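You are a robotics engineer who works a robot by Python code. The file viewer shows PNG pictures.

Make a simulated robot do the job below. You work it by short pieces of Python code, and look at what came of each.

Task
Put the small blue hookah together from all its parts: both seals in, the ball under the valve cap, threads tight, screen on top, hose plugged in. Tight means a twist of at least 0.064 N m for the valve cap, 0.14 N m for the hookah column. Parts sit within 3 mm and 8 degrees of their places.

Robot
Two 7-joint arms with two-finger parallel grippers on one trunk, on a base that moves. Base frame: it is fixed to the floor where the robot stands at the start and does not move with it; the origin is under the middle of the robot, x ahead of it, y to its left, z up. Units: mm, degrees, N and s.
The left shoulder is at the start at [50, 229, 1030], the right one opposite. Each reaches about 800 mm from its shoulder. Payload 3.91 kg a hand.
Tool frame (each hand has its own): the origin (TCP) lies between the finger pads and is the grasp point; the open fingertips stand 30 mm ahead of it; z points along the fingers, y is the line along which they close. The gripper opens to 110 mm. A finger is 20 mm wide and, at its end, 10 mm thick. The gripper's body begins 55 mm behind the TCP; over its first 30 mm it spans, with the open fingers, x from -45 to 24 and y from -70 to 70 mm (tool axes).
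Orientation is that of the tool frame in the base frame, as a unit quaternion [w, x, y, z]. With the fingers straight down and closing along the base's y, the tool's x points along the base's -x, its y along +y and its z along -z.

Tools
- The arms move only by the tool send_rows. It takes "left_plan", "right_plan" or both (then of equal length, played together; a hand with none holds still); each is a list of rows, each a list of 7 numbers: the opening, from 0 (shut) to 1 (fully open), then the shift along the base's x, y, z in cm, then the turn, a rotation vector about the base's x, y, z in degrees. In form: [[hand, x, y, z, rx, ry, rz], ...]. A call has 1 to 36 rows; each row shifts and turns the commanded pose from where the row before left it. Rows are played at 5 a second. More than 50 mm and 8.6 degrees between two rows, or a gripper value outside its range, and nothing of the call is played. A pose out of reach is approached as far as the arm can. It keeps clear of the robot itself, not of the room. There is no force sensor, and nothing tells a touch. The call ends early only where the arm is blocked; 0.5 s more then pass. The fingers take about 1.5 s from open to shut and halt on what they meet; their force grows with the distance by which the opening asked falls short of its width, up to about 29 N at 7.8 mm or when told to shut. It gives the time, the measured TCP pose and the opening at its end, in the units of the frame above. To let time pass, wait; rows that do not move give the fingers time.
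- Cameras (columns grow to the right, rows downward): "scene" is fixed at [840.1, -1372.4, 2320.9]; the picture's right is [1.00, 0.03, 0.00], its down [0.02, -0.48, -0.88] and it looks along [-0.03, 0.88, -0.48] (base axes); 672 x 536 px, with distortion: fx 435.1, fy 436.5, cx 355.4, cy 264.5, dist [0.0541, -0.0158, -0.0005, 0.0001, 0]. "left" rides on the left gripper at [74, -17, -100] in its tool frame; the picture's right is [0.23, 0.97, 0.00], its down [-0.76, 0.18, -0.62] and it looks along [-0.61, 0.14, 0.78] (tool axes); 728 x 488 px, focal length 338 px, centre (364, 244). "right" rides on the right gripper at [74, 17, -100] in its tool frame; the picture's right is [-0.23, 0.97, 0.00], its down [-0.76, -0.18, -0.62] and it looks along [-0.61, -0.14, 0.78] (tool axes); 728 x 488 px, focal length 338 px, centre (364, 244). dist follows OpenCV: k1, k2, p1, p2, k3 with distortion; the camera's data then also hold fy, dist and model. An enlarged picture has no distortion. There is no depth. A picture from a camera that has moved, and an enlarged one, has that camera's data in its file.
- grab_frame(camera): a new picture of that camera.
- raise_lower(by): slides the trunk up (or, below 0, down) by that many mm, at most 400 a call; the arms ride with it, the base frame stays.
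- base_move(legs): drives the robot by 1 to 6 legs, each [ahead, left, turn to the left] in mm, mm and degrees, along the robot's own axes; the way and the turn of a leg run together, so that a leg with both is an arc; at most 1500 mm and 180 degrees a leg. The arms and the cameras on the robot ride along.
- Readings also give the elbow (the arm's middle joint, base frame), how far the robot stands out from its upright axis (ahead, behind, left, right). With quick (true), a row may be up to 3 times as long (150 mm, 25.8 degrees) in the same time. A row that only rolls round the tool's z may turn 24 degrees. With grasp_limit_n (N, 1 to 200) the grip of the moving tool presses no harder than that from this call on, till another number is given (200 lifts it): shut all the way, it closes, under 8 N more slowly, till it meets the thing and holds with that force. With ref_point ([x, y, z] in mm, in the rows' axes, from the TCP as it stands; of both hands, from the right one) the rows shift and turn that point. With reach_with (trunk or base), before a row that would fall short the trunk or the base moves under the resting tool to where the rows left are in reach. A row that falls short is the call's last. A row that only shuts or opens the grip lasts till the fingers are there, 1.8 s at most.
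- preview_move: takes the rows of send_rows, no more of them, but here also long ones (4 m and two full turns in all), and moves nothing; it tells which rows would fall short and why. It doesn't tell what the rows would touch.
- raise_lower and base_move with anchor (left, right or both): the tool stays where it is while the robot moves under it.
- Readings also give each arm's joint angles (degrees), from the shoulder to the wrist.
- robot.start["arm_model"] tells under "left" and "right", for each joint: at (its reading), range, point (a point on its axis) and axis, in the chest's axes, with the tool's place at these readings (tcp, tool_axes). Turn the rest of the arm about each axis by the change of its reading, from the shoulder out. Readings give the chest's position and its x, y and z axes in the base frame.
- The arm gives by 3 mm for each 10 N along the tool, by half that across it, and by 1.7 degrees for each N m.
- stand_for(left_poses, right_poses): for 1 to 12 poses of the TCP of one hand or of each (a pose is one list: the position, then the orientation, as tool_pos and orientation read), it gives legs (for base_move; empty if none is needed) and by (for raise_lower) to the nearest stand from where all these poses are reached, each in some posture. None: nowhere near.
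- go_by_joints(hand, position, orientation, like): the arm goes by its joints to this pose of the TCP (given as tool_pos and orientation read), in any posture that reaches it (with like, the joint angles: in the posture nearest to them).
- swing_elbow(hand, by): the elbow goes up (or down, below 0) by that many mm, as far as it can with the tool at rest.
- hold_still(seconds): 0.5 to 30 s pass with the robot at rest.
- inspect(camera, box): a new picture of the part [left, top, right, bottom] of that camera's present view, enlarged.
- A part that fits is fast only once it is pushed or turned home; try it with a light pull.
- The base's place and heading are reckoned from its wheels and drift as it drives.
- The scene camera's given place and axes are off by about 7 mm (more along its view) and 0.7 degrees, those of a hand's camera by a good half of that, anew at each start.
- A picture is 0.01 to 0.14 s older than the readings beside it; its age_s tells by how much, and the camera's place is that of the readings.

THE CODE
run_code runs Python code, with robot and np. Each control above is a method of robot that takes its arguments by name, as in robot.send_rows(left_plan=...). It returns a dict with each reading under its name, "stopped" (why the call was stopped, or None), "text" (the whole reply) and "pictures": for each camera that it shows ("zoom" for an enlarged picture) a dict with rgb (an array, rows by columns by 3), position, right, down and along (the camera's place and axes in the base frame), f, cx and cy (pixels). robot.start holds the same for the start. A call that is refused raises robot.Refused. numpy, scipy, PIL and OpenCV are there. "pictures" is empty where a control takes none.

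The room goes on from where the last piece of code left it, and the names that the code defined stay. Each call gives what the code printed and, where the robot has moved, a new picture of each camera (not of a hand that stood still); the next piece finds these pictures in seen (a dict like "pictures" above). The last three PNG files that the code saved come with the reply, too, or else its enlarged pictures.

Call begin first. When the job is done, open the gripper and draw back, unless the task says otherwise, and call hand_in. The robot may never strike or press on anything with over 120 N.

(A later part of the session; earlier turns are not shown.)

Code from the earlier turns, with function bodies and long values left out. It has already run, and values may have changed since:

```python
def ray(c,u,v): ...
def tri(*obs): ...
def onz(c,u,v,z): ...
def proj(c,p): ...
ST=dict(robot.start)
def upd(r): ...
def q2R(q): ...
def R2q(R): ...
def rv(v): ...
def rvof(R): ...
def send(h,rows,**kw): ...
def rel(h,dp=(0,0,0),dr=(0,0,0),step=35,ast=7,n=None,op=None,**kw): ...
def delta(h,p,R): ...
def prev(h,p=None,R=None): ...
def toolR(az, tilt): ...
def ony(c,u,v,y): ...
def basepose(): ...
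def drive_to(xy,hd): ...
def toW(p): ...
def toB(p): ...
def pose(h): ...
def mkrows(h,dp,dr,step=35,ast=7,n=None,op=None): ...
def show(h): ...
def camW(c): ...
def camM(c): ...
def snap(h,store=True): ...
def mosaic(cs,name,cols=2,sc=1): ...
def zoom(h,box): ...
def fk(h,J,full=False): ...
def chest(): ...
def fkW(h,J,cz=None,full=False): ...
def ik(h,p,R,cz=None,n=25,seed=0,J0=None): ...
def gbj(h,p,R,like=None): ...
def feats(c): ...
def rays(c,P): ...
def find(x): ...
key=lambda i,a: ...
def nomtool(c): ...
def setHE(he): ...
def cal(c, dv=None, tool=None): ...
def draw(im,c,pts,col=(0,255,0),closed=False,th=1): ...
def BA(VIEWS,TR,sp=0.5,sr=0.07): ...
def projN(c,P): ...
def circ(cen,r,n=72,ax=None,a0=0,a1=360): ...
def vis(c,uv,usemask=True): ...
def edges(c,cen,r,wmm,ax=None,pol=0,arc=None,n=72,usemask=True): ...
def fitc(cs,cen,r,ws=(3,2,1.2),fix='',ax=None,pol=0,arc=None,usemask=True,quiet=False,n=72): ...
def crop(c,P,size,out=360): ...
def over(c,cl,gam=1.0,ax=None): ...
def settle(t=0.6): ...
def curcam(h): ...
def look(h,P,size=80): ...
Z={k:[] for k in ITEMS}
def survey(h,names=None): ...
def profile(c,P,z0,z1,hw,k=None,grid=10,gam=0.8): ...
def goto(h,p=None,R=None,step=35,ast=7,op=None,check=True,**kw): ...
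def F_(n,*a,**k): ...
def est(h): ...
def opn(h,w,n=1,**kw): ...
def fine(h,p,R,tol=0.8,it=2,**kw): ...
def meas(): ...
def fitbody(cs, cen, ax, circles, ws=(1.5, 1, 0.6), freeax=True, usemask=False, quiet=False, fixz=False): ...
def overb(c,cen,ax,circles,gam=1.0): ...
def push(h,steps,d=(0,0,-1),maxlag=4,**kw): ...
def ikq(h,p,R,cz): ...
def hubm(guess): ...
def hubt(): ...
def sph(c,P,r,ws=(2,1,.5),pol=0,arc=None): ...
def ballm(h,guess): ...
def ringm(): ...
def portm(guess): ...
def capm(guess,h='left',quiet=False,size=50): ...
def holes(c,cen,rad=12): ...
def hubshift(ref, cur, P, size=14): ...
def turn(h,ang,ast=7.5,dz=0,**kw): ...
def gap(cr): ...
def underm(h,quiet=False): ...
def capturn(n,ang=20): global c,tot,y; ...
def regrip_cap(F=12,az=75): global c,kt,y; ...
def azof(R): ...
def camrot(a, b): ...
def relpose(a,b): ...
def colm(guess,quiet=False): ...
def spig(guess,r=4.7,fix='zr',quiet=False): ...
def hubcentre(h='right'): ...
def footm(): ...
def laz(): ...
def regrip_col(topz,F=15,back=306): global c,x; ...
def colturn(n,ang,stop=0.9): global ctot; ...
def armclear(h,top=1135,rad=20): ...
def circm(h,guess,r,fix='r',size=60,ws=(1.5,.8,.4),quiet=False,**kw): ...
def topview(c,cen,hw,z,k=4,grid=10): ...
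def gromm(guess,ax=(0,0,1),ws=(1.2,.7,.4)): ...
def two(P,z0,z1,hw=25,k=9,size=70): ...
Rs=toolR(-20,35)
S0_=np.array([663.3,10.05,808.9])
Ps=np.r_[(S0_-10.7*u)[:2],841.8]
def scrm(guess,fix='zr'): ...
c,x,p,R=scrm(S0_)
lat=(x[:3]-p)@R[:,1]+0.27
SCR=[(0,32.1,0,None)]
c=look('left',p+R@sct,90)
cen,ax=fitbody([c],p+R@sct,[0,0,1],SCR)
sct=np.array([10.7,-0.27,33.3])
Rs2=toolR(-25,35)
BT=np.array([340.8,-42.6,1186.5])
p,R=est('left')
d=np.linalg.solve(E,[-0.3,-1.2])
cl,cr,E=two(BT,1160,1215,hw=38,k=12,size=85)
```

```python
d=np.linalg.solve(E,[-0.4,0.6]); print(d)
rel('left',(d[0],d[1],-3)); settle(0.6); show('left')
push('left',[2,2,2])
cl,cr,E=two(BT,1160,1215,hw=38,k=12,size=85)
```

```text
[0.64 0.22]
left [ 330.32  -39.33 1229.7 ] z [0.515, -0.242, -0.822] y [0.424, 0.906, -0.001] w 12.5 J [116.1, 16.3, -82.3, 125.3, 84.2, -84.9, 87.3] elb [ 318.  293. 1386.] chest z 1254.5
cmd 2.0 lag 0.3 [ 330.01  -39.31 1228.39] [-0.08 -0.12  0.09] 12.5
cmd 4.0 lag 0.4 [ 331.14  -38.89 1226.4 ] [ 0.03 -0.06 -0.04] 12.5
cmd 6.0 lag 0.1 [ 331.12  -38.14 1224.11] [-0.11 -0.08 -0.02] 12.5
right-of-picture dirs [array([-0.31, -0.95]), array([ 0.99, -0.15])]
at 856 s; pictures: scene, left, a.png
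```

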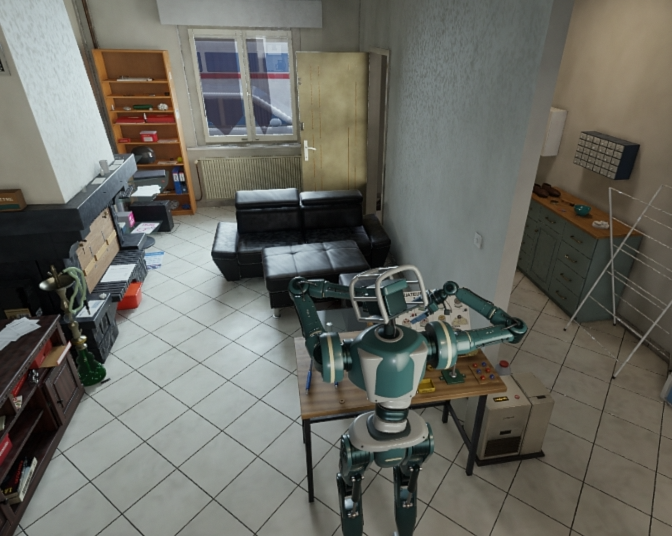

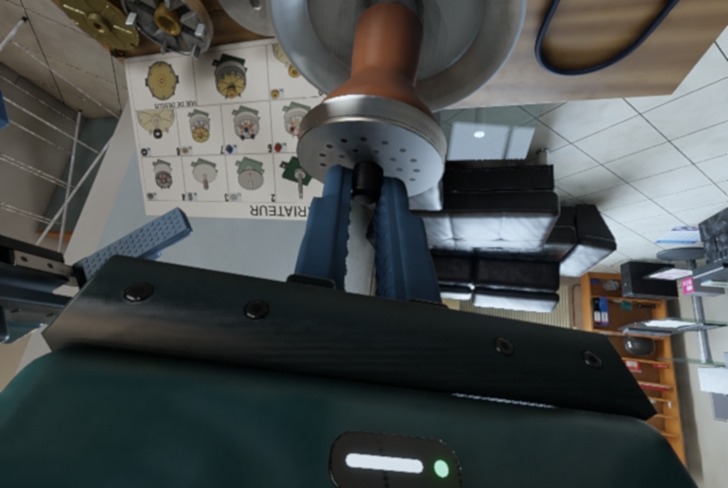

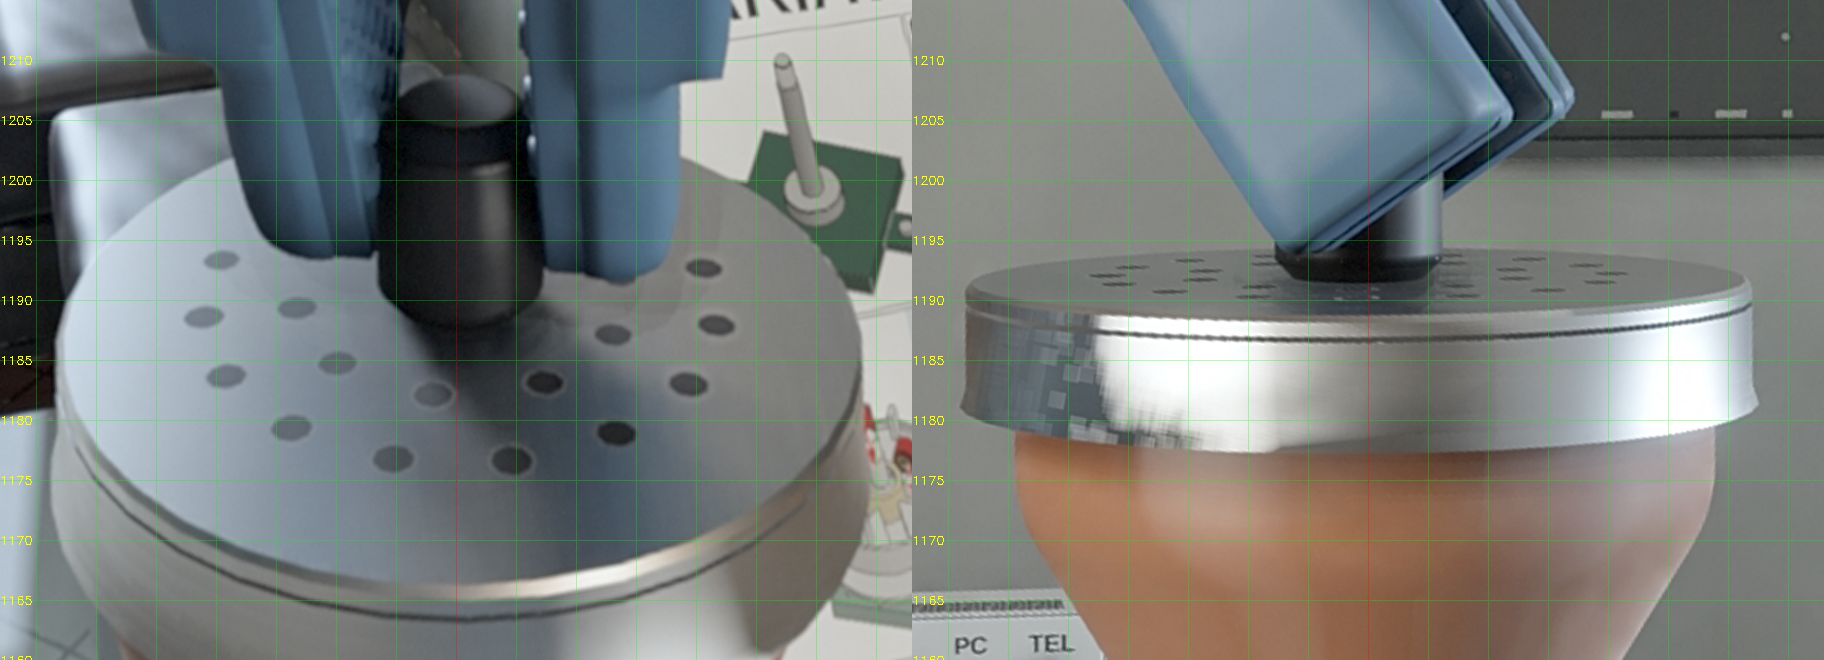

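```python
import inspect as _i
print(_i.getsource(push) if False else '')
push('left',[1.5,1.5,1.5],maxlag=2.0)
cl,cr,E=two(BT,1160,1215,hw=38,k=12,size=85)
```

```text
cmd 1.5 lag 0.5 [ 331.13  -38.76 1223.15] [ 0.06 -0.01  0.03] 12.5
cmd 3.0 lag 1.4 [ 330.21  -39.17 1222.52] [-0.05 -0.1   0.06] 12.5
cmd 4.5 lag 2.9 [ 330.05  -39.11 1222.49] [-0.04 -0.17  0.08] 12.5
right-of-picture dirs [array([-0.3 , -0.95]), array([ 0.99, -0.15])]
at 857 s; pictures: scene, a.png
```

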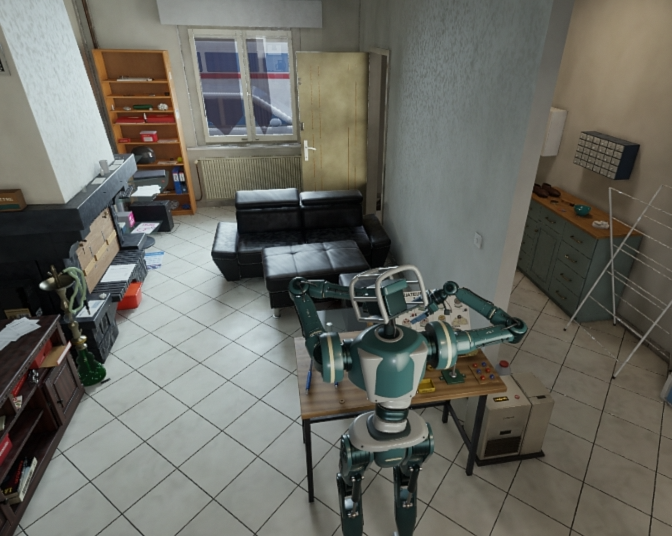

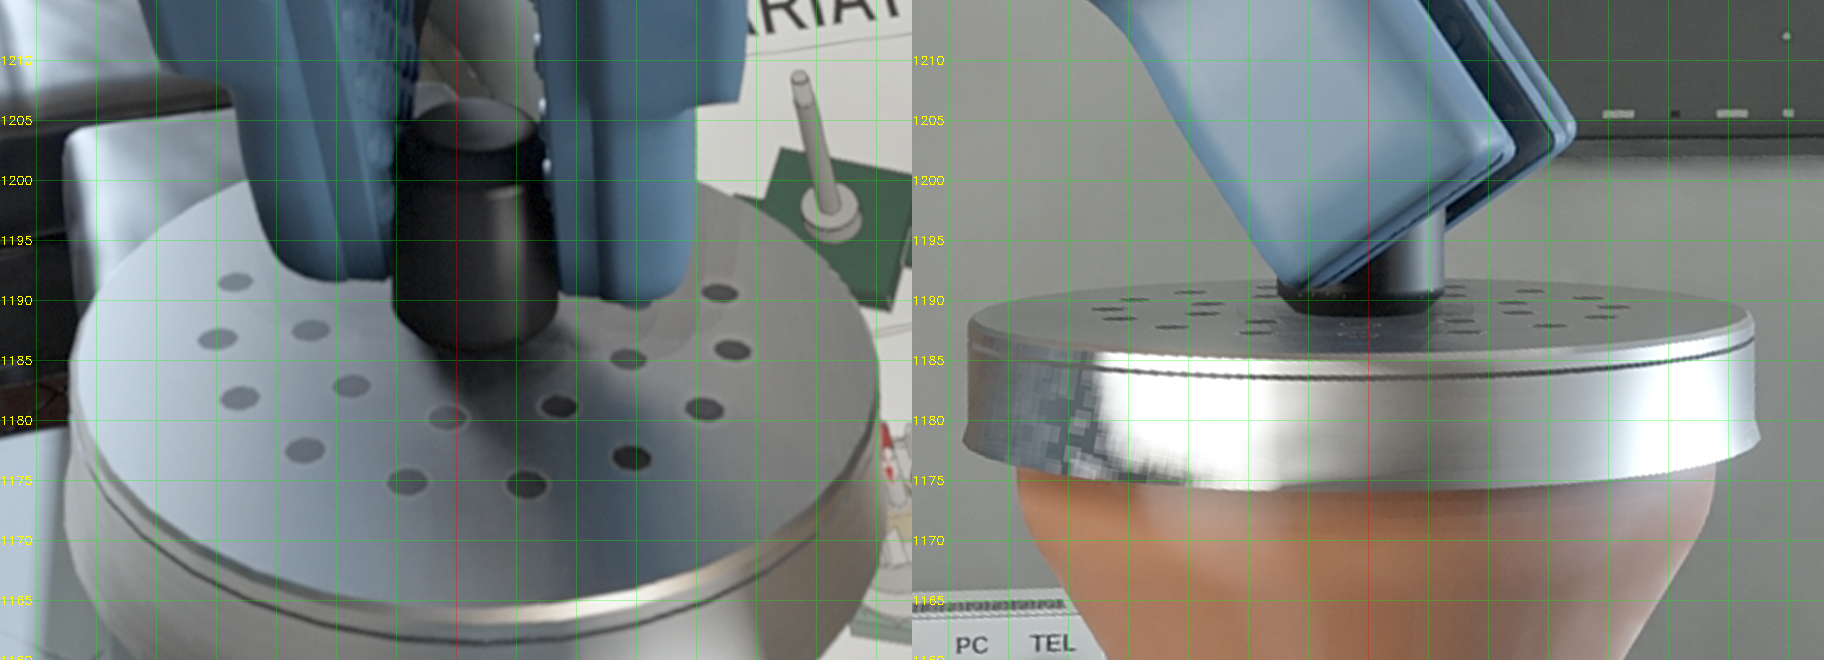

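```python
rel('left',(0,0,2.4)); settle(0.4)
opn('left',32); settle(0.8); show('left')
rel('left',(0,0,12)); 
p,R=pose('left')
rel('left',-R[:,2]*35); settle(0.5); show('left')
cl,cr,E=two(BT,1130,1215,hw=42,k=9,size=110)
```

```text
left [ 330.36  -38.21 1222.3 ] z [0.516, -0.241, -0.822] y [0.424, 0.906, 0.0] w 31.6 J [115.3, 16.2, -83.1, 126.1, 82.9, -84.6, 88.1] elb [ 319.  295. 1388.] chest z 1254.5
left [ 313.1   -30.59 1265.3 ] z [0.518, -0.243, -0.82] y [0.423, 0.906, -0.001] w 31.6 J [120.2, 17.4, -77.6, 125.3, 91.0, -87.3, 86.7] elb [ 305.  297. 1410.] chest z 1254.6
right-of-picture dirs [array([-0.32, -0.95]), array([ 0.99, -0.15])]
at 862 s; pictures: scene, left, a.png
```

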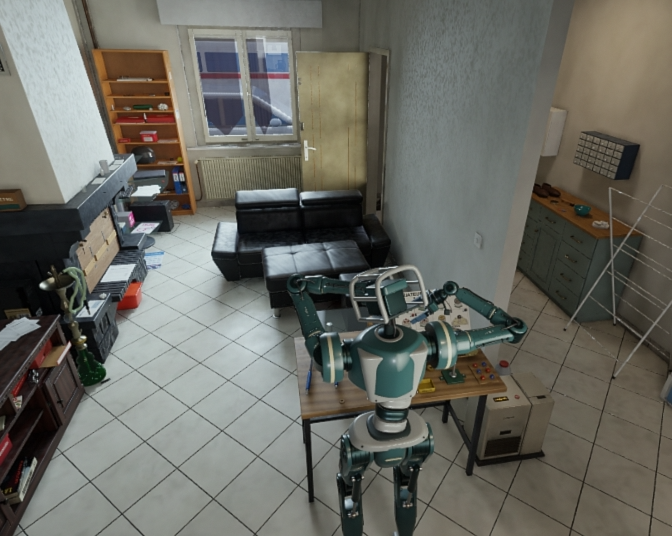

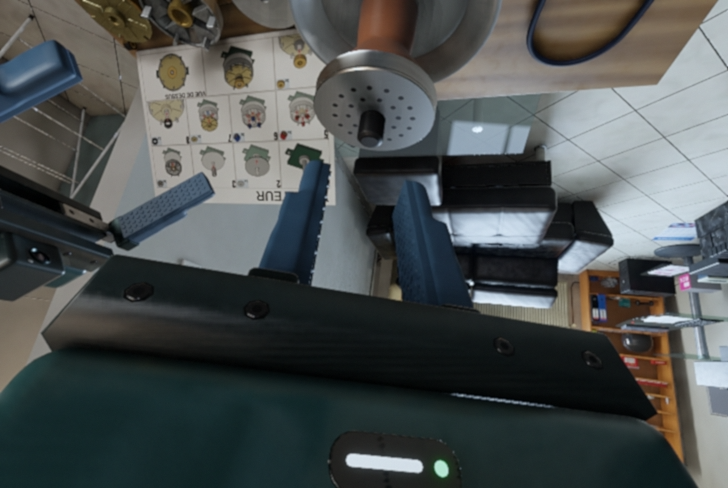

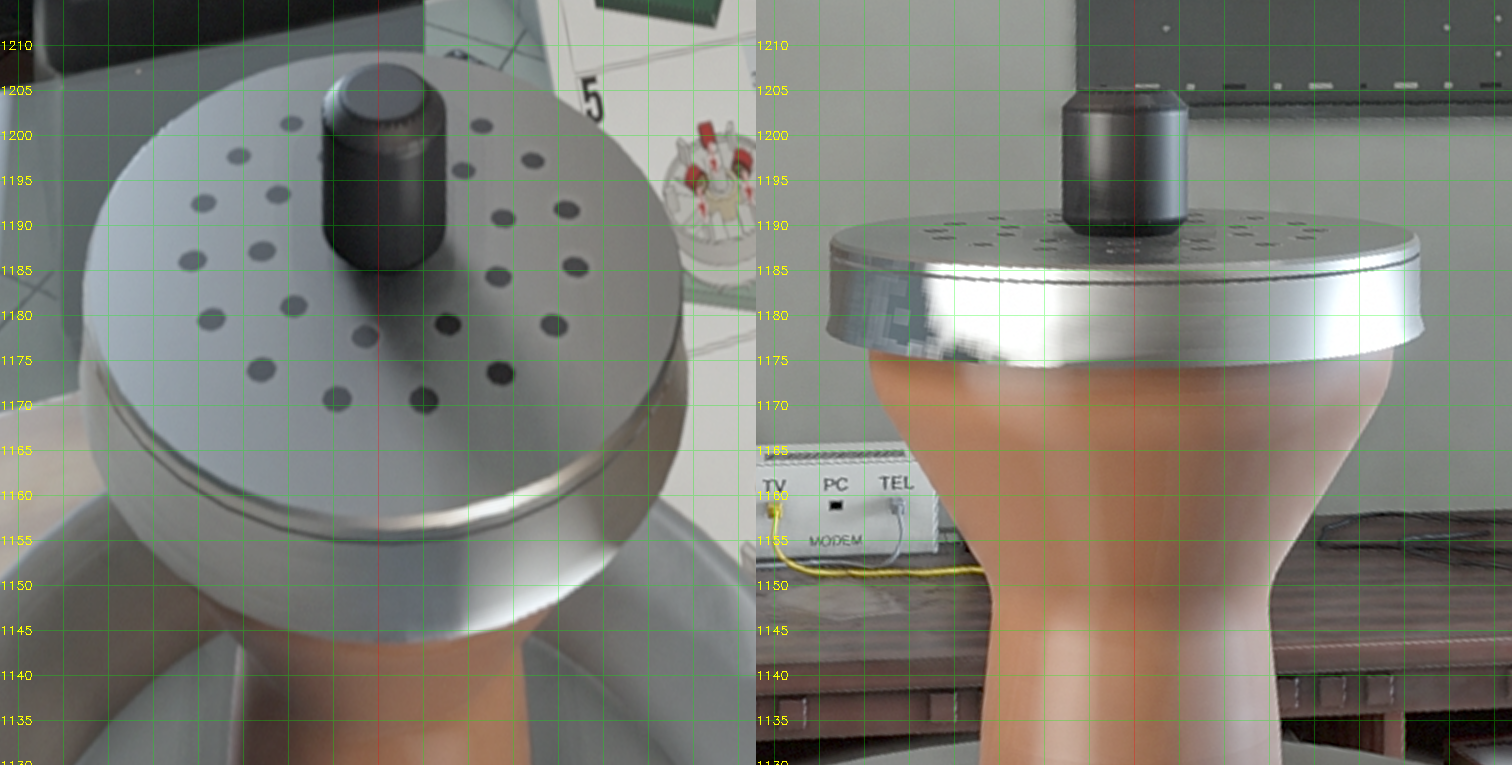

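```python
for h in ['left','right']:
    m=robot.start['arm_model'][h]
    js=m['joints'] if isinstance(m,dict) and 'joints' in m else m
    try: print(h,[j['range'] for j in js])
    except Exception as e: print(m)
print(toolR(180,0).round(2)); print(toolR(0,0).round(2)); print(toolR(-90,90).round(2))
print(Z['plug'][0].keys())
```

```text
{'at': [-8.99, 137.69, 38.07, 91.47, 139.91, -105.5, 29.42], 'range': [[-66.0, 170.0], [-23.0, 147.0], [-147.0, 147.0], [2.0, 144.0], [-164.0, 164.0], [-115.0, 115.0], [-172.0, 172.0]], 'point': [[50.0, 164.6, 0.0], [50.0, 229.0, 0.0], [60.7, 291.6, 67.9], [102.7, 428.5, 232.2], [186.0, 396.3, 272.7], [357.2, 299.8, 327.4], [357.2, 299.8, 272.4]], 'axis': [[0.0, -1.0, 0.0], [0.9877, 0.0, -0.1562], [-0.1156, -0.6731, -0.7305], [0.5263, 0.5822, -0.6197], [-0.8392, 0.4732, -0.2681], [-0.491, -0.8712, -0.0008], [-0.0012, -0.0002, 1.0]], 'slides': [False, False, False, False, False, False, False], 'tcp': [357.4, 299.9, 137.4], 'tool_axes': [[-1.0, -0.0003, -0.0012], [-0.0003, 1.0, 0.0002], [0.0012, 0.0002, -1.0]]}
{'at': [113.62, 5.04, -71.65, 72.86, -71.54, 115.16, -104.14], 'range': [[-66.0, 170.0], [-23.0, 147.0], [-147.0, 147.0], [2.0, 144.0], [-164.0, 164.0], [-115.0, 115.0], [-172.0, 172.0]], 'point': [[50.0, -164.6, 0.0], [50.0, -229.0, 0.0], [134.9, -237.2, 37.1], [331.9, -237.3, 130.2], [370.9, -160.4, 176.7], [416.1, 18.7, 263.5], [416.1, 18.7, 208.5]], 'axis': [[0.0, -1.0, 0.0], [0.4007, 0.0, -0.9162], [0.9126, -0.0879, 0.3992], [-0.4057, -0.3136, 0.8585], [0.2215, 0.8776, 0.4252], [-0.9696, 0.2446, 0.0001], [0.0, 0.0001, -1.0]], 'slides': [False, False, False, False, False, False, False], 'tcp': [416.1, 18.7, 73.5], 'tool_axes': [[-1.0, 0.0003, 0.0], [0.0003, 1.0, 0.0001], [0.0, 0.0001, -1.0]]}
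[[ 1. -0.  0.]
 [-0. -1.  0.]
 [ 0.  0. -1.]]
[[-1.  0.  0.]
 [ 0.  1.  0.]
 [ 0.  0. -1.]]
[[-0.  1.  0.]
 [ 0.  0. -1.]
 [-1.  0. -0.]]
dict_keys(['position', 'right', 'down', 'along', 'f', 'cx', 'cy', 'age_s', 'rgb', 'hand', 'tool', 'T', 'raw'])
at 862 s; pictures: none, as the robot has not moved
```

```python
Jl=np.array(ST['left_joints'] if 'left_joints' in ST else [120.2,17.4,-77.6,125.3,91,-87.3,86.7])
print([k for k in ST.keys()])
for cz in [1050,1120,1190]:
    print('cz',cz)
    for nm,p,R in [('pick',(360,140,832),toolR(0,0)),('lift',(380,140,960),toolR(-20,45)),('port',np.array([333.7,-11.7,1015])-20*toolR(-65,90)[:,2],toolR(-65,90))]:
        print(nm,end=' '); r=ikq('left',np.array(p,float),R,cz); print(r)
```

```text
['stopped', 'text', 't', 'left_tool_pos', 'left_orientation', 'left_grip_width', 'left_joint angles', 'left_elbow', 'right_tool_pos', 'right_orientation', 'right_grip_width', 'right_joint angles', 'right_elbow', 'trunk travel left (down, up)', 'robot x, y, heading', 'stands out', 'chest position', 'chest axes', 'pictures', 'arm_model', "right joints allow a turn about the tool's z of", 'taken', "left joints allow a turn about the tool's z of", 'right hand out of reach, approached as far as the arm can']
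cz 1050
pick (21, [94.0, 44.0, -100.0, 123.0, 88.0, -83.0, 79.0], [283.0, 428.0, 1062.0])
lift None
port None
cz 1120
pick (24, [80.0, 43.0, -98.0, 120.0, 76.0, -81.0, 78.0], [281.0, 425.0, 1074.0])
lift None
port (0, [27.0, 50.0, -53.0, 144.0, 24.0, -20.0, 28.0], [153.0, 454.0, 937.0])
cz 1190
pick (30, [65.0, 42.0, -94.0, 114.0, 64.0, -79.0, 75.0], [268.0, 419.0, 1087.0])
lift (1, [48.0, 57.0, -72.0, 143.0, 23.0, -74.0, 64.0], [186.0, 478.0, 1072.0])
port (9, [22.0, 51.0, -61.0, 135.0, -3.0, -8.0, 45.0], [133.0, 457.0, 1000.0])
at 862 s; pictures: none, as the robot has not moved
```

```python
for cz in [1200,1260]:
  for tilt in [65,75,90]:
    for az in [-55,-70,-90]:
        R=toolR(az,tilt)
        print(cz,tilt,az,ikq('left',np.array([333.7,-11.7,1020])-20*R[:,2],R,cz))
for cz in [1200,1260]:
  for t in [-25,-15,0]:
    print('pick',cz,t,ikq('left',np.array([360,140,832.]),toolR(0,t),cz))
```

```text
1200 65 -55 None
1200 65 -70 (4, [40.0, 49.0, -61.0, 140.0, 49.0, -41.0, 12.0], [192.0, 450.0, 1040.0])
1200 65 -90 (16, [43.0, 47.0, -57.0, 128.0, 92.0, -45.0, -31.0], [206.0, 443.0, 1045.0])
1200 75 -55 None
1200 75 -70 (6, [33.0, 52.0, -61.0, 138.0, 45.0, -25.0, 9.0], [166.0, 460.0, 1033.0])
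1200 75 -90 (18, [84.0, 53.0, -110.0, 126.0, -9.0, 14.0, 77.0], [247.0, 462.0, 1171.0])
1200 90 -55 (5, [15.0, 47.0, -61.0, 139.0, -28.0, -20.0, 62.0], [115.0, 443.0, 988.0])
1200 90 -70 (12, [27.0, 53.0, -65.0, 132.0, 44.0, -2.0, 1.0], [146.0, 463.0, 1024.0])
1200 90 -90 (24, [41.0, 52.0, -71.0, 120.0, -28.0, 26.0, 82.0], [187.0, 459.0, 1050.0])
1260 65 -55 (4, [29.0, 46.0, -69.0, 140.0, 9.0, -45.0, 38.0], [165.0, 435.0, 1062.0])
1260 65 -70 (10, [37.0, 50.0, -70.0, 134.0, 41.0, -31.0, 11.0], [179.0, 454.0, 1095.0])
1260 65 -90 (21, [38.0, 47.0, -62.0, 123.0, 93.0, -39.0, -42.0], [191.0, 443.0, 1090.0])
1260 75 -55 (7, [22.0, 48.0, -68.0, 137.0, -8.0, -30.0, 46.0], [136.0, 443.0, 1056.0])
1260 75 -70 (13, [29.0, 52.0, -67.0, 131.0, 41.0, -16.0, 4.0], [154.0, 458.0, 1083.0])
1260 75 -90 (25, [30.0, 47.0, -57.0, 119.0, 108.0, -35.0, -62.0], [167.0, 441.0, 1071.0])
1260 90 -55 (15, [10.0, 46.0, -63.0, 129.0, -61.0, -14.0, 89.0], [96.0, 437.0, 1037.0])
1260 90 -70 (21, [18.0, 49.0, -63.0, 123.0, -15.0, 7.0, 53.0], [123.0, 449.0, 1057.0])
1260 90 -90 (32, [40.0, 50.0, -78.0, 112.0, -17.0, 29.0, 64.0], [188.0, 450.0, 1097.0])
pick 1200 -25 (31, [70.0, 34.0, -98.0, 93.0, 94.0, -84.0, 59.0], [297.0, 384.0, 1104.0])
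pick 1200 -15 (34, [68.0, 38.0, -97.0, 102.0, 82.0, -81.0, 65.0], [285.0, 400.0, 1102.0])
pick 1200 0 (31, [63.0, 42.0, -94.0, 113.0, 63.0, -79.0, 75.0], [266.0, 417.0, 1089.0])
pick 1260 -25 (33, [61.0, 31.0, -96.0, 85.0, 87.0, -82.0, 54.0], [287.0, 369.0, 1123.0])
pick 1260 -15 (37, [58.0, 35.0, -93.0, 94.0, 75.0, -78.0, 61.0], [273.0, 387.0, 1119.0])
pick 1260 0 (39, [52.0, 39.0, -89.0, 105.0, 55.0, -76.0, 70.0], [247.0, 406.0, 1104.0])
at 862 s; pictures: none, as the robot has not moved
```

```python
rel('left',(0,0,15))
goto('left',np.array([400,150,1270.]),toolR(-15,15)); show('left')
goto('left',np.array([420,150,1100.]),toolR(0,-5)); show('left')
goto('left',np.array([385,140,920.]),toolR(0,-15)); settle(0.6); show('left')
c1=snap('left',False); z1=look('left',np.array([365,140,808.]),120)
mosaic([z1],'a.png',1)
```

```text
left [ 400.25  151.36 1266.7 ] z [0.25, -0.076, -0.965] y [0.26, 0.965, -0.008] w 31.6 J [112.4, 44.9, -77.9, 113.8, 103.8, -99.7, 56.7] elb [ 261.  433. 1350.] chest z 1257.2
left [ 421.09  147.87 1102.8 ] z [-0.09, 0.007, -0.996] y [-0.0, 1.0, 0.007] w 31.6 J [96.4, 40.0, -91.6, 105.7, 99.8, -93.5, 65.8] elb [ 295.  413. 1287.] chest z 1255.7
left [387.82 140.59 917.7 ] z [-0.259, -0.004, -0.966] y [0.003, 1.0, -0.005] w 31.6 J [76.4, 36.0, -100.9, 98.6, 89.6, -79.6, 62.2] elb [ 301.  393. 1190.] chest z 1256.1
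at 868 s; pictures: scene, left, a.png
```

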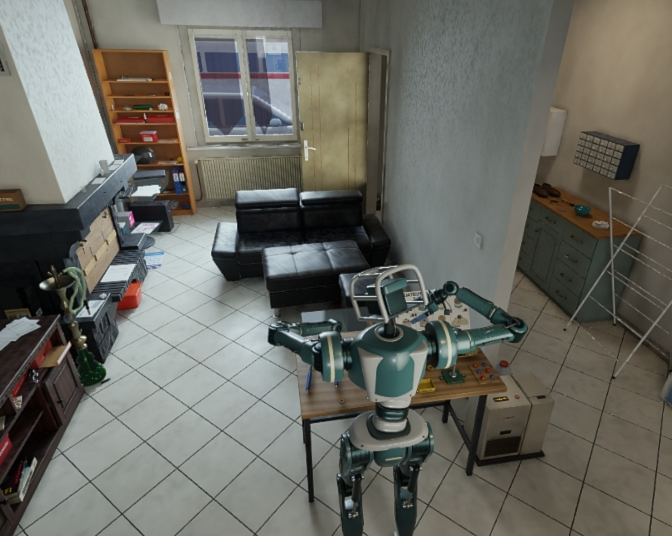

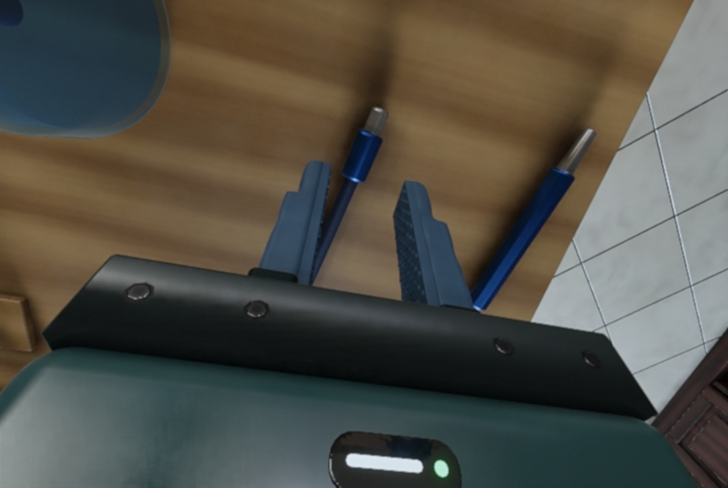

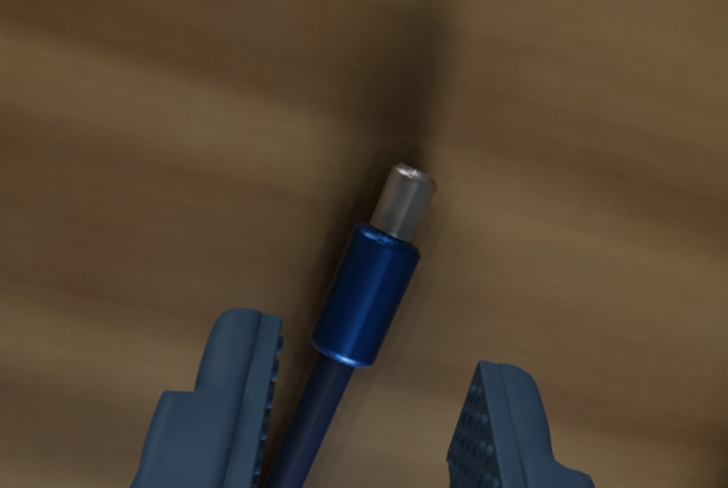

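```python
opn('left',45)
PL=np.array([365,140,808.])
goto('left',np.array([385,140,870.]),toolR(0,-15)); settle(0.6); show('left')
z2=look('left',PL,75)
goto('left',np.array([385,175,880.]),toolR(-50,30)); settle(0.6); show('left')
z3=look('left',PL,75)
def asimg(x): 
    return x if not isinstance(x,dict) else x['rgb']
t2=topview(z2,PL,35,808,k=12,grid=5); t3=topview(z3,PL,35,808,k=12,grid=5)
print(type(t2))
from PIL import Image
def cat(l,name='a.png'):
    l=[np.array(asimg(x)) for x in l]; H=max(x.shape[0] for x in l)
    l=[np.pad(x,((0,H-x.shape[0]),(0,0),(0,0))) for x in l]
    Image.fromarray(np.hstack(l).astype(np.uint8)).save(name)
cat([t2,t3])
```

```text
left [384.44 139.19 871.3 ] z [-0.257, -0.001, -0.966] y [-0.005, 1.0, 0.001] w 44.8 J [73.0, 33.7, -104.3, 94.6, 87.0, -74.8, 61.7] elb [ 303.  384. 1170.] chest z 1256.9
left [383.12 175.74 880.6 ] z [0.324, -0.382, -0.865] y [0.765, 0.645, 0.002] w 44.8 J [70.8, 59.8, -111.4, 118.8, 44.7, -35.3, 28.7] elb [ 207.  486. 1191.] chest z 1253.3
<class 'numpy.ndarray'>
at 873 s; pictures: scene, left, a.png
```

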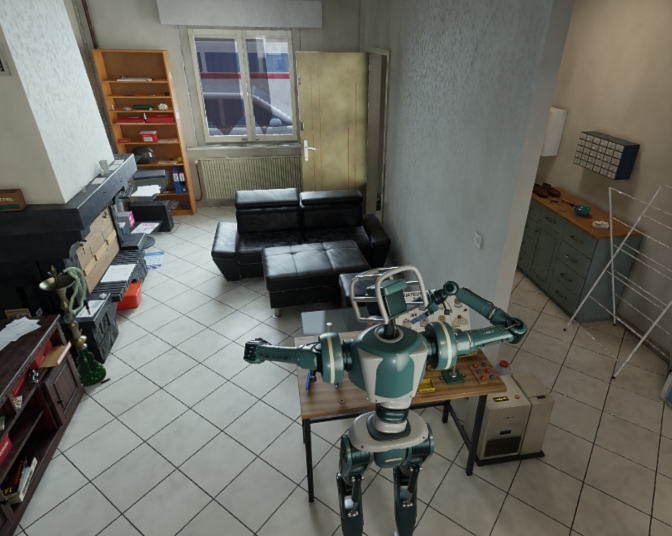

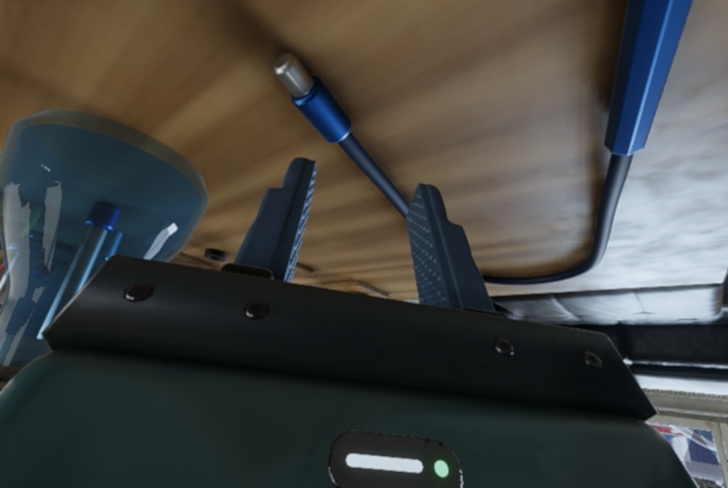

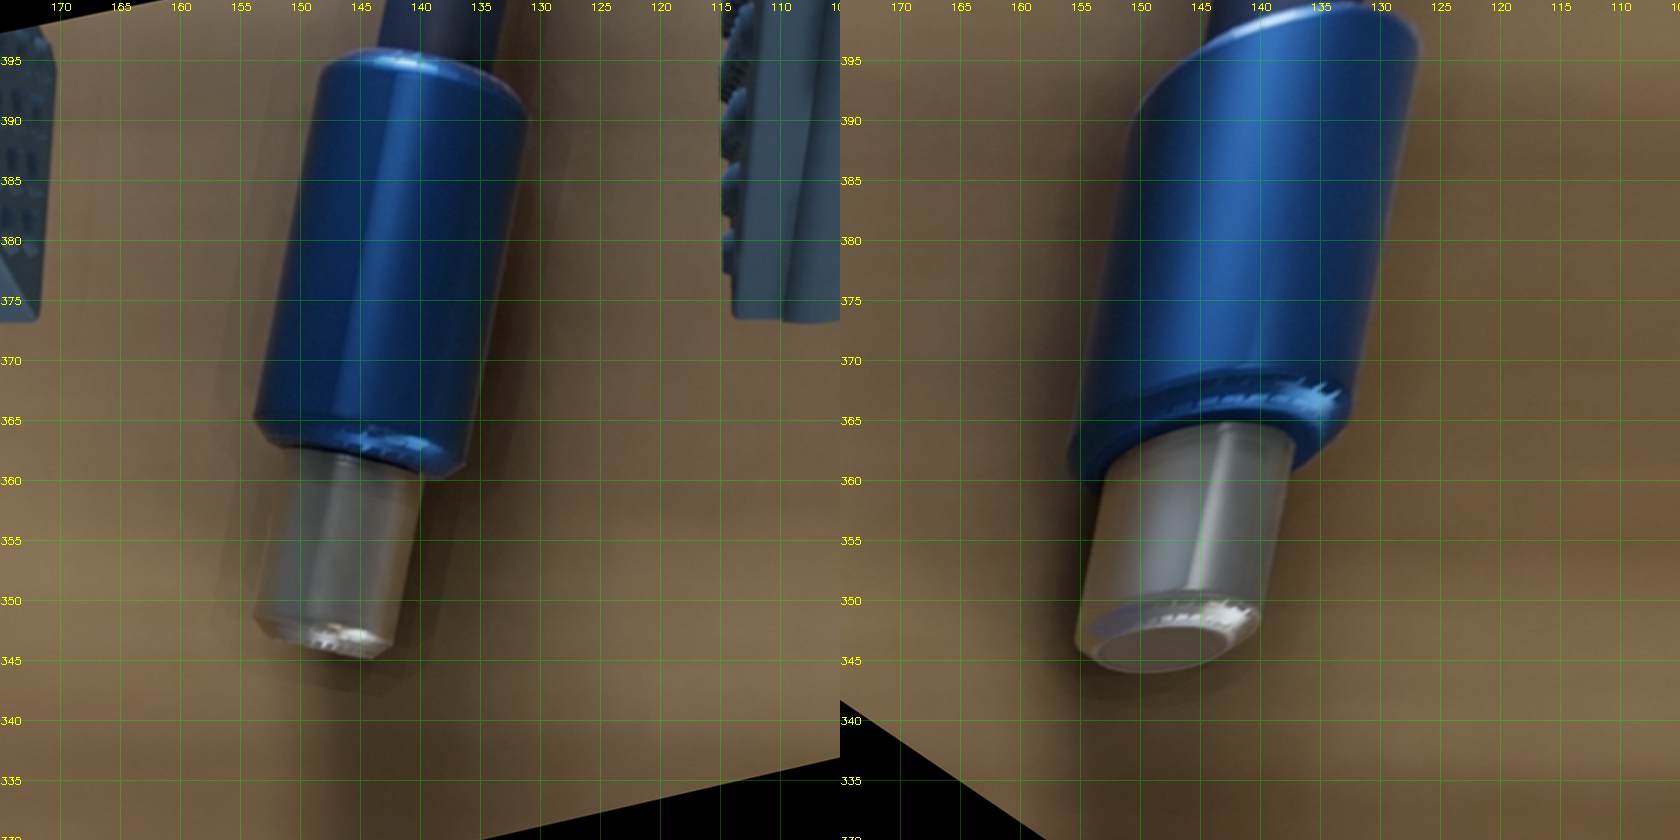

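```python
PT=np.array([333.7,-11.7,995.4])
def dirv(az): return np.array([np.cos(np.radians(az)),np.sin(np.radians(az)),0])
goto('left',np.array([400,150,1000.]),toolR(-70,35)); show('left')
pv=[]
for az,t,dist,z in [(-110,42,65,1030),(-80,42,65,1030)]:
    p=PT-dirv(az)*dist; p[2]=z
    print(az,ikq('left',p,toolR(az,t),1255))
for az,t,dist,z in [(-110,42,65,1030)]:
    p=PT-dirv(az)*dist; p[2]=z
    goto('left',p,toolR(az,t)); settle(0.6); show('left')
    pv.append(look('left',PT,55))
mosaic(pv,'a.png',2)
```

```text
left [400.17 149.63 998.8 ] z [0.192, -0.54, -0.82] y [0.94, 0.341, -0.004] w 44.8 J [90.1, 61.9, -111.1, 121.4, 87.7, -37.9, -14.4] elb [ 210.  493. 1249.] chest z 1257.4
-110 (30, [59.0, 44.0, -69.0, 114.0, 101.0, -68.0, -50.0], [253.0, 430.0, 1142.0])
-80 (9, [51.0, 53.0, -68.0, 135.0, 70.0, -57.0, -5.0], [210.0, 462.0, 1133.0])
left [ 354.22   49.1  1030.2 ] z [-0.224, -0.633, -0.741] y [0.941, -0.339, 0.004] w 44.8 J [86.0, 46.1, -101.3, 114.4, 116.5, -49.4, -57.0] elb [ 274.  439. 1232.] chest z 1253.5
at 877 s; pictures: scene, left, a.png
```

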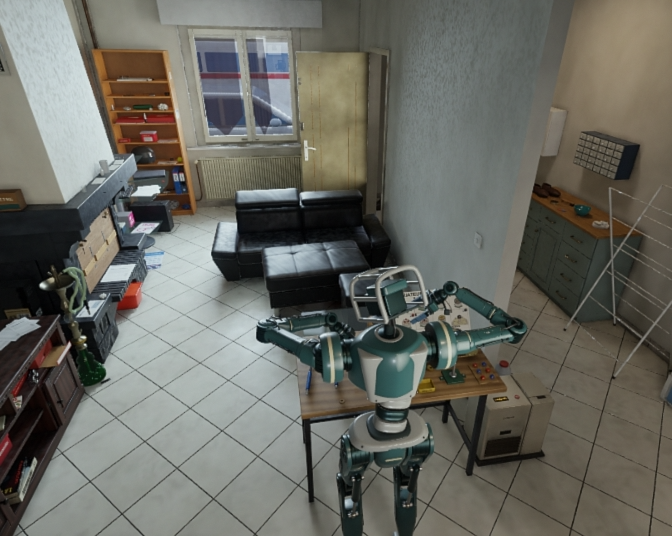

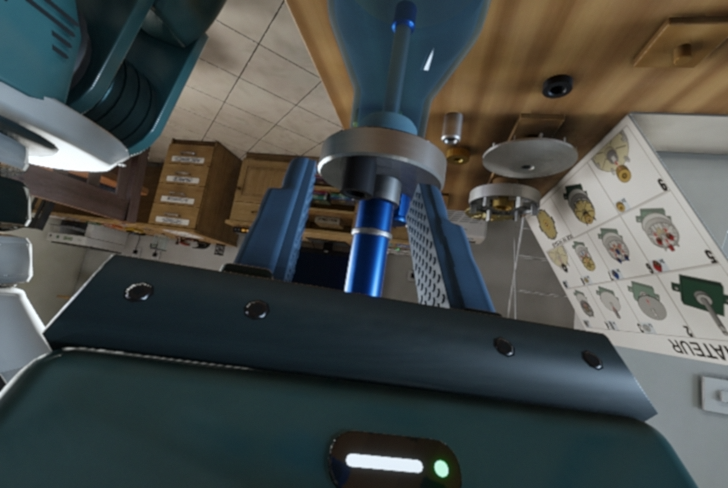

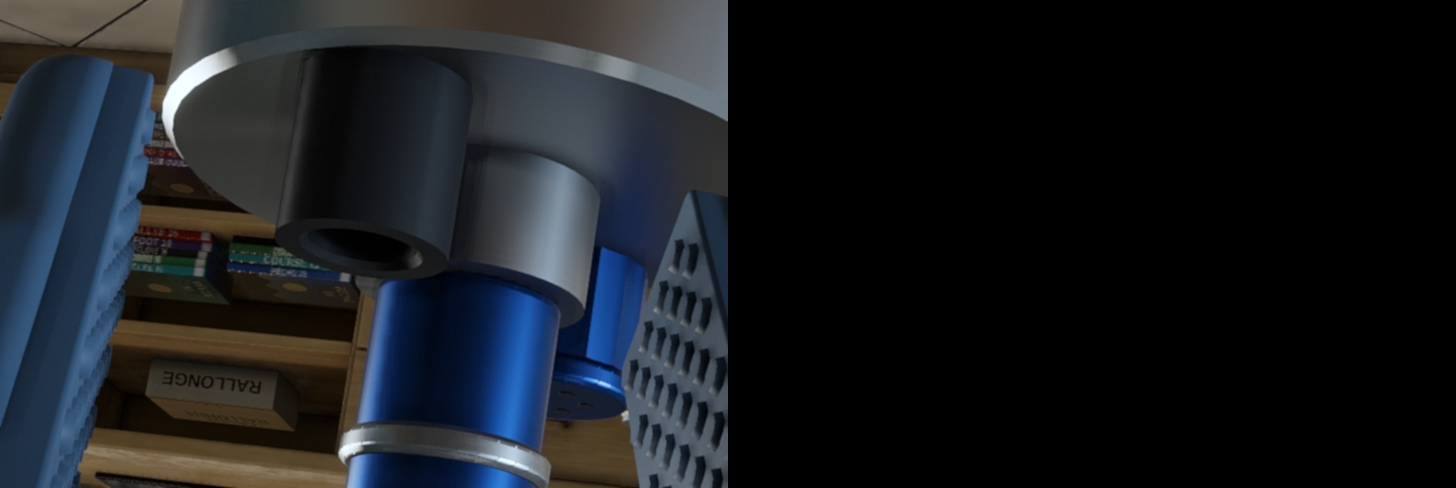

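```python
for az,t,dist,z in [(-135,45,65,1035),(-75,45,70,1030)]:
    p=PT-dirv(az)*dist; p[2]=z
    print(az,ikq('left',p,toolR(az,t),1255))
for az,t,dist,z in [(-138,45,70,1035),(-75,45,75,1025)]:
    p=PT-dirv(az)*dist; p[2]=z
    goto('left',p,toolR(az,t)); settle(0.6); show('left')
    pv.append(look('left',PT,55))
r=fitc(pv,PT,10.0,fix='',ws=(1.5,0.8,0.5),usemask=False); print(r)
cat([profile(c,PT,970,1005,18,k=16,grid=5) for c in pv])
```

```text
-135 (33, [69.0, 32.0, -76.0, 94.0, 116.0, -82.0, -78.0], [303.0, 376.0, 1160.0])
-75 (5, [48.0, 55.0, -68.0, 139.0, 63.0, -53.0, 2.0], [195.0, 472.0, 1133.0])
left [ 388.05   34.43 1036.  ] z [-0.524, -0.471, -0.709] y [0.668, -0.745, 0.001] w 44.8 J [82.6, 31.3, -94.9, 90.5, 129.0, -75.6, -87.9] elb [ 321.  373. 1219.] chest z 1255.7
left [ 314.19   62.58 1024.6 ] z [0.181, -0.685, -0.705] y [0.966, 0.257, -0.002] w 44.8 J [86.4, 57.7, -110.6, 138.4, 59.8, -31.7, 15.1] elb [ 229.  478. 1237.] chest z 1257.0
fit [332.59 -15.35 994.13  10.08] n 135 views 3 med 0.08
[332.59 -15.35 994.13  10.08]
at 882 s; pictures: scene, left, a.png
```

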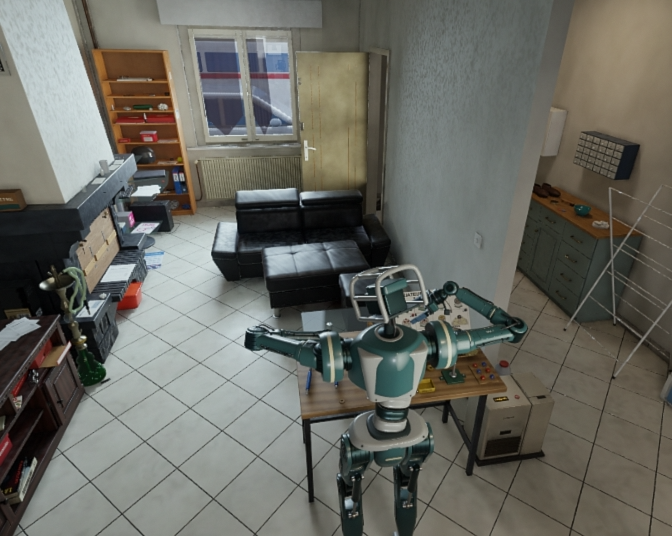

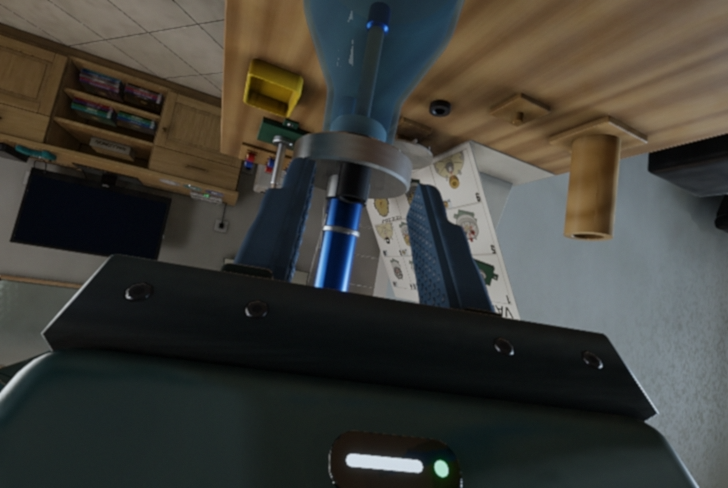

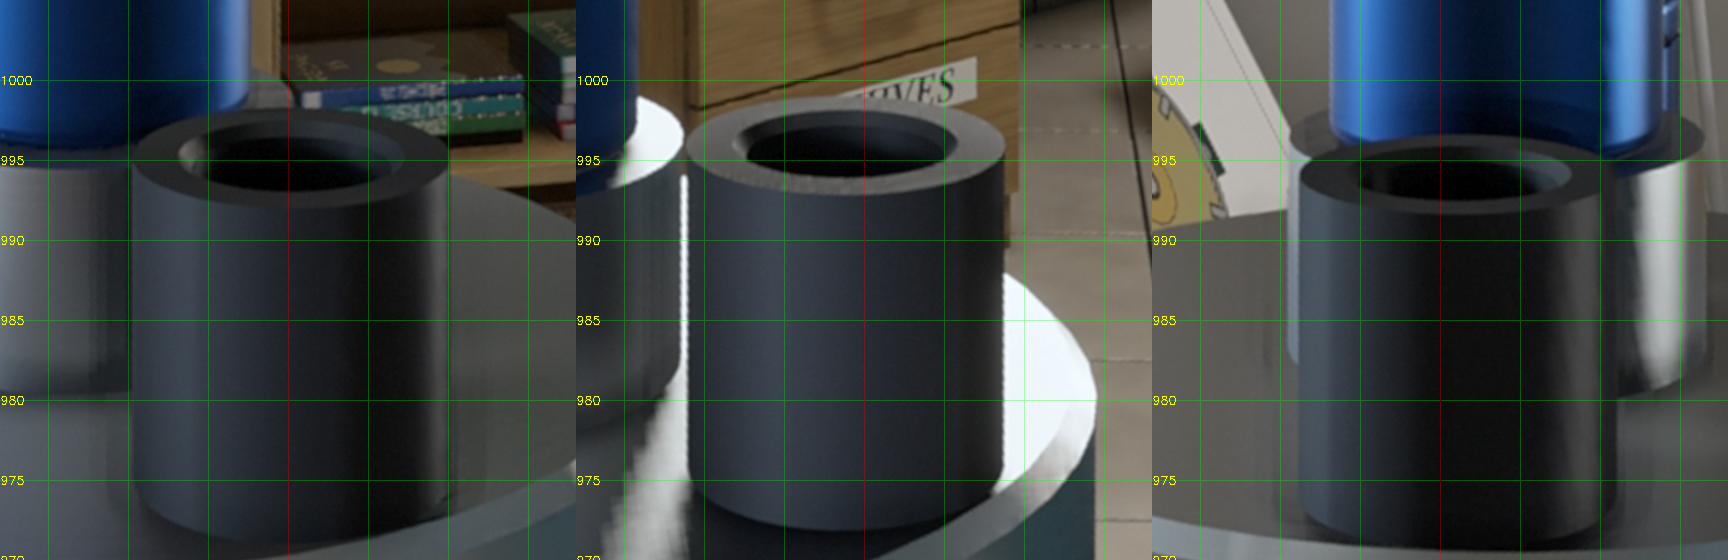

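```python
A=[];b=[0.15,-1.1,1.1]
for c in pv:
    v=PT-np.array(c['position']); v[2]=0; v/=np.linalg.norm(v)
    A.append([v[1],-v[0]]); print(np.round(c['position'],1), np.degrees(np.arctan2(v[1],v[0])))
A=np.array(A); d,res,_,_=np.linalg.lstsq(A,np.array(b),rcond=None); print(d,A@d-b)
PT2=PT+np.array([d[0],d[1],0]); PT2[2]=994.6; print(PT2)
goto('left',np.array([400,150,1000.]),toolR(-50,25))
Rg=toolR(-10.4,-15)
G=np.array([378,142.4,808.6])
# fingertip corner 1.8 mm above the table
low=31.2*np.cos(np.radians(15))+10*np.sin(np.radians(15))
zt=799.4+1.6+low
s=(zt-G[2])/np.cos(np.radians(15)); print('axis at tool z',s)
Pg=G-Rg[:,2]*s
goto('left',Pg+np.array([0,0,80.]),Rg); opn('left',34)
goto('left',Pg+np.array([0,0,22.]),Rg); settle(0.6); show('left')
z4=look('left',G,75)
cat([topview(z4,G,35,808.6,k=12,grid=5)])
```

```text
[ 382.   174.9 1056.8] -104.52816767392335
[ 472.1  133.1 1057.8] -133.71278884615197
[ 264.8  183.4 1045.4] -70.55217494179854
[-0.53 -2.02] [-0.14  0.09  0.08]
[333.17 -13.72 994.6 ]
axis at tool z 26.01139295319452
left [385.43 143.68 855.9 ] z [-0.253, 0.048, -0.966] y [0.178, 0.984, 0.002] w 33.4 J [78.2, 29.6, -115.2, 91.7, 90.5, -68.6, 51.8] elb [ 319.  364. 1191.] chest z 1258.7
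at 889 s; pictures: scene, left, a.png
```

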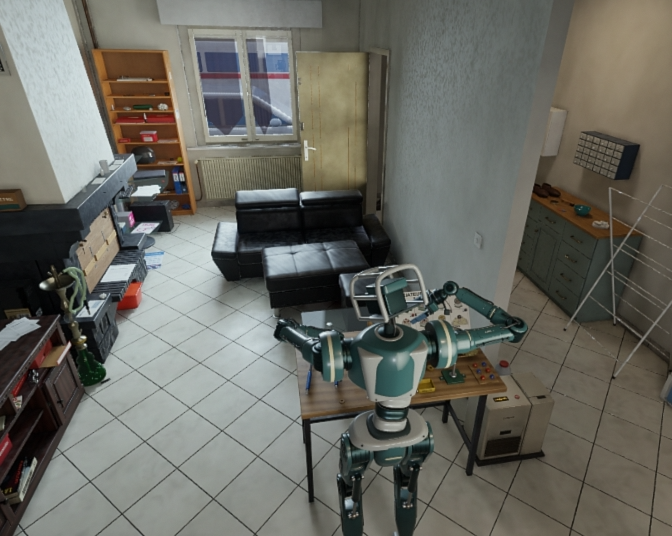

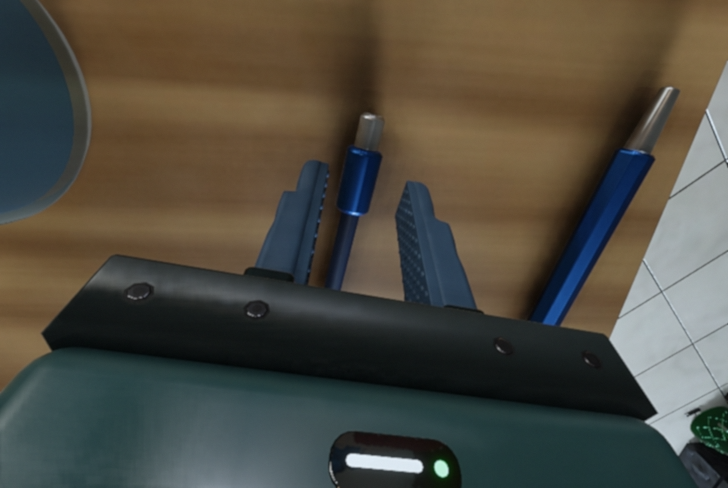

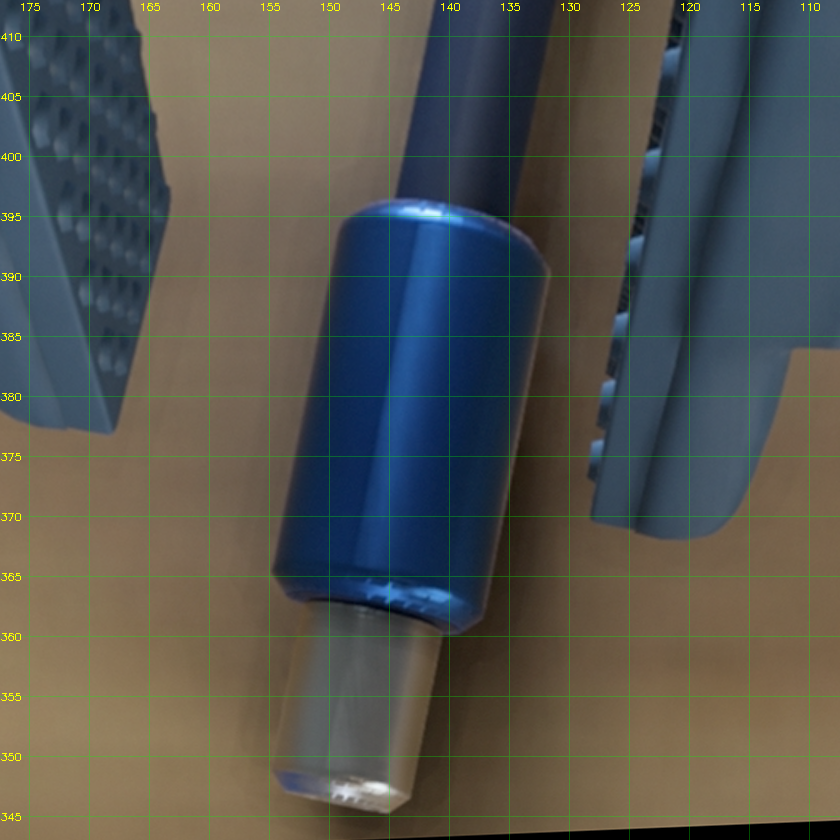

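```python
G=np.array([378,143.0,808.6]); Rg=toolR(-10.8,-15)
Pg=G-Rg@np.array([0,-0.27,s])
goto('left',Pg+np.array([0,0,6.]),Rg); settle(0.4)
goto('left',Pg,Rg); settle(0.6); show('left'); print(Pg)
z5=look('left',G,75)
opn('left',0,grasp_limit_n=29); settle(1.2); show('left')
z6=look('left',G,75)
cat([topview(z5,G,35,808.6,k=12,grid=5),topview(z6,G,35,808.6,k=12,grid=5)])
```

```text
left [384.44 141.96 833.5 ] z [-0.249, 0.05, -0.967] y [0.19, 0.982, 0.002] w 33.4 J [75.5, 28.2, -115.6, 88.7, 89.1, -67.0, 50.3] elb [ 316.  358. 1180.] chest z 1258.7
[384.66 142.   833.73]
left [384.44 141.96 833.6 ] z [-0.249, 0.05, -0.967] y [0.19, 0.982, 0.002] w 16.7 J [75.6, 28.2, -115.6, 88.7, 89.1, -67.0, 50.3] elb [ 318.  359. 1180.] chest z 1258.7
at 893 s; pictures: scene, left, a.png
```

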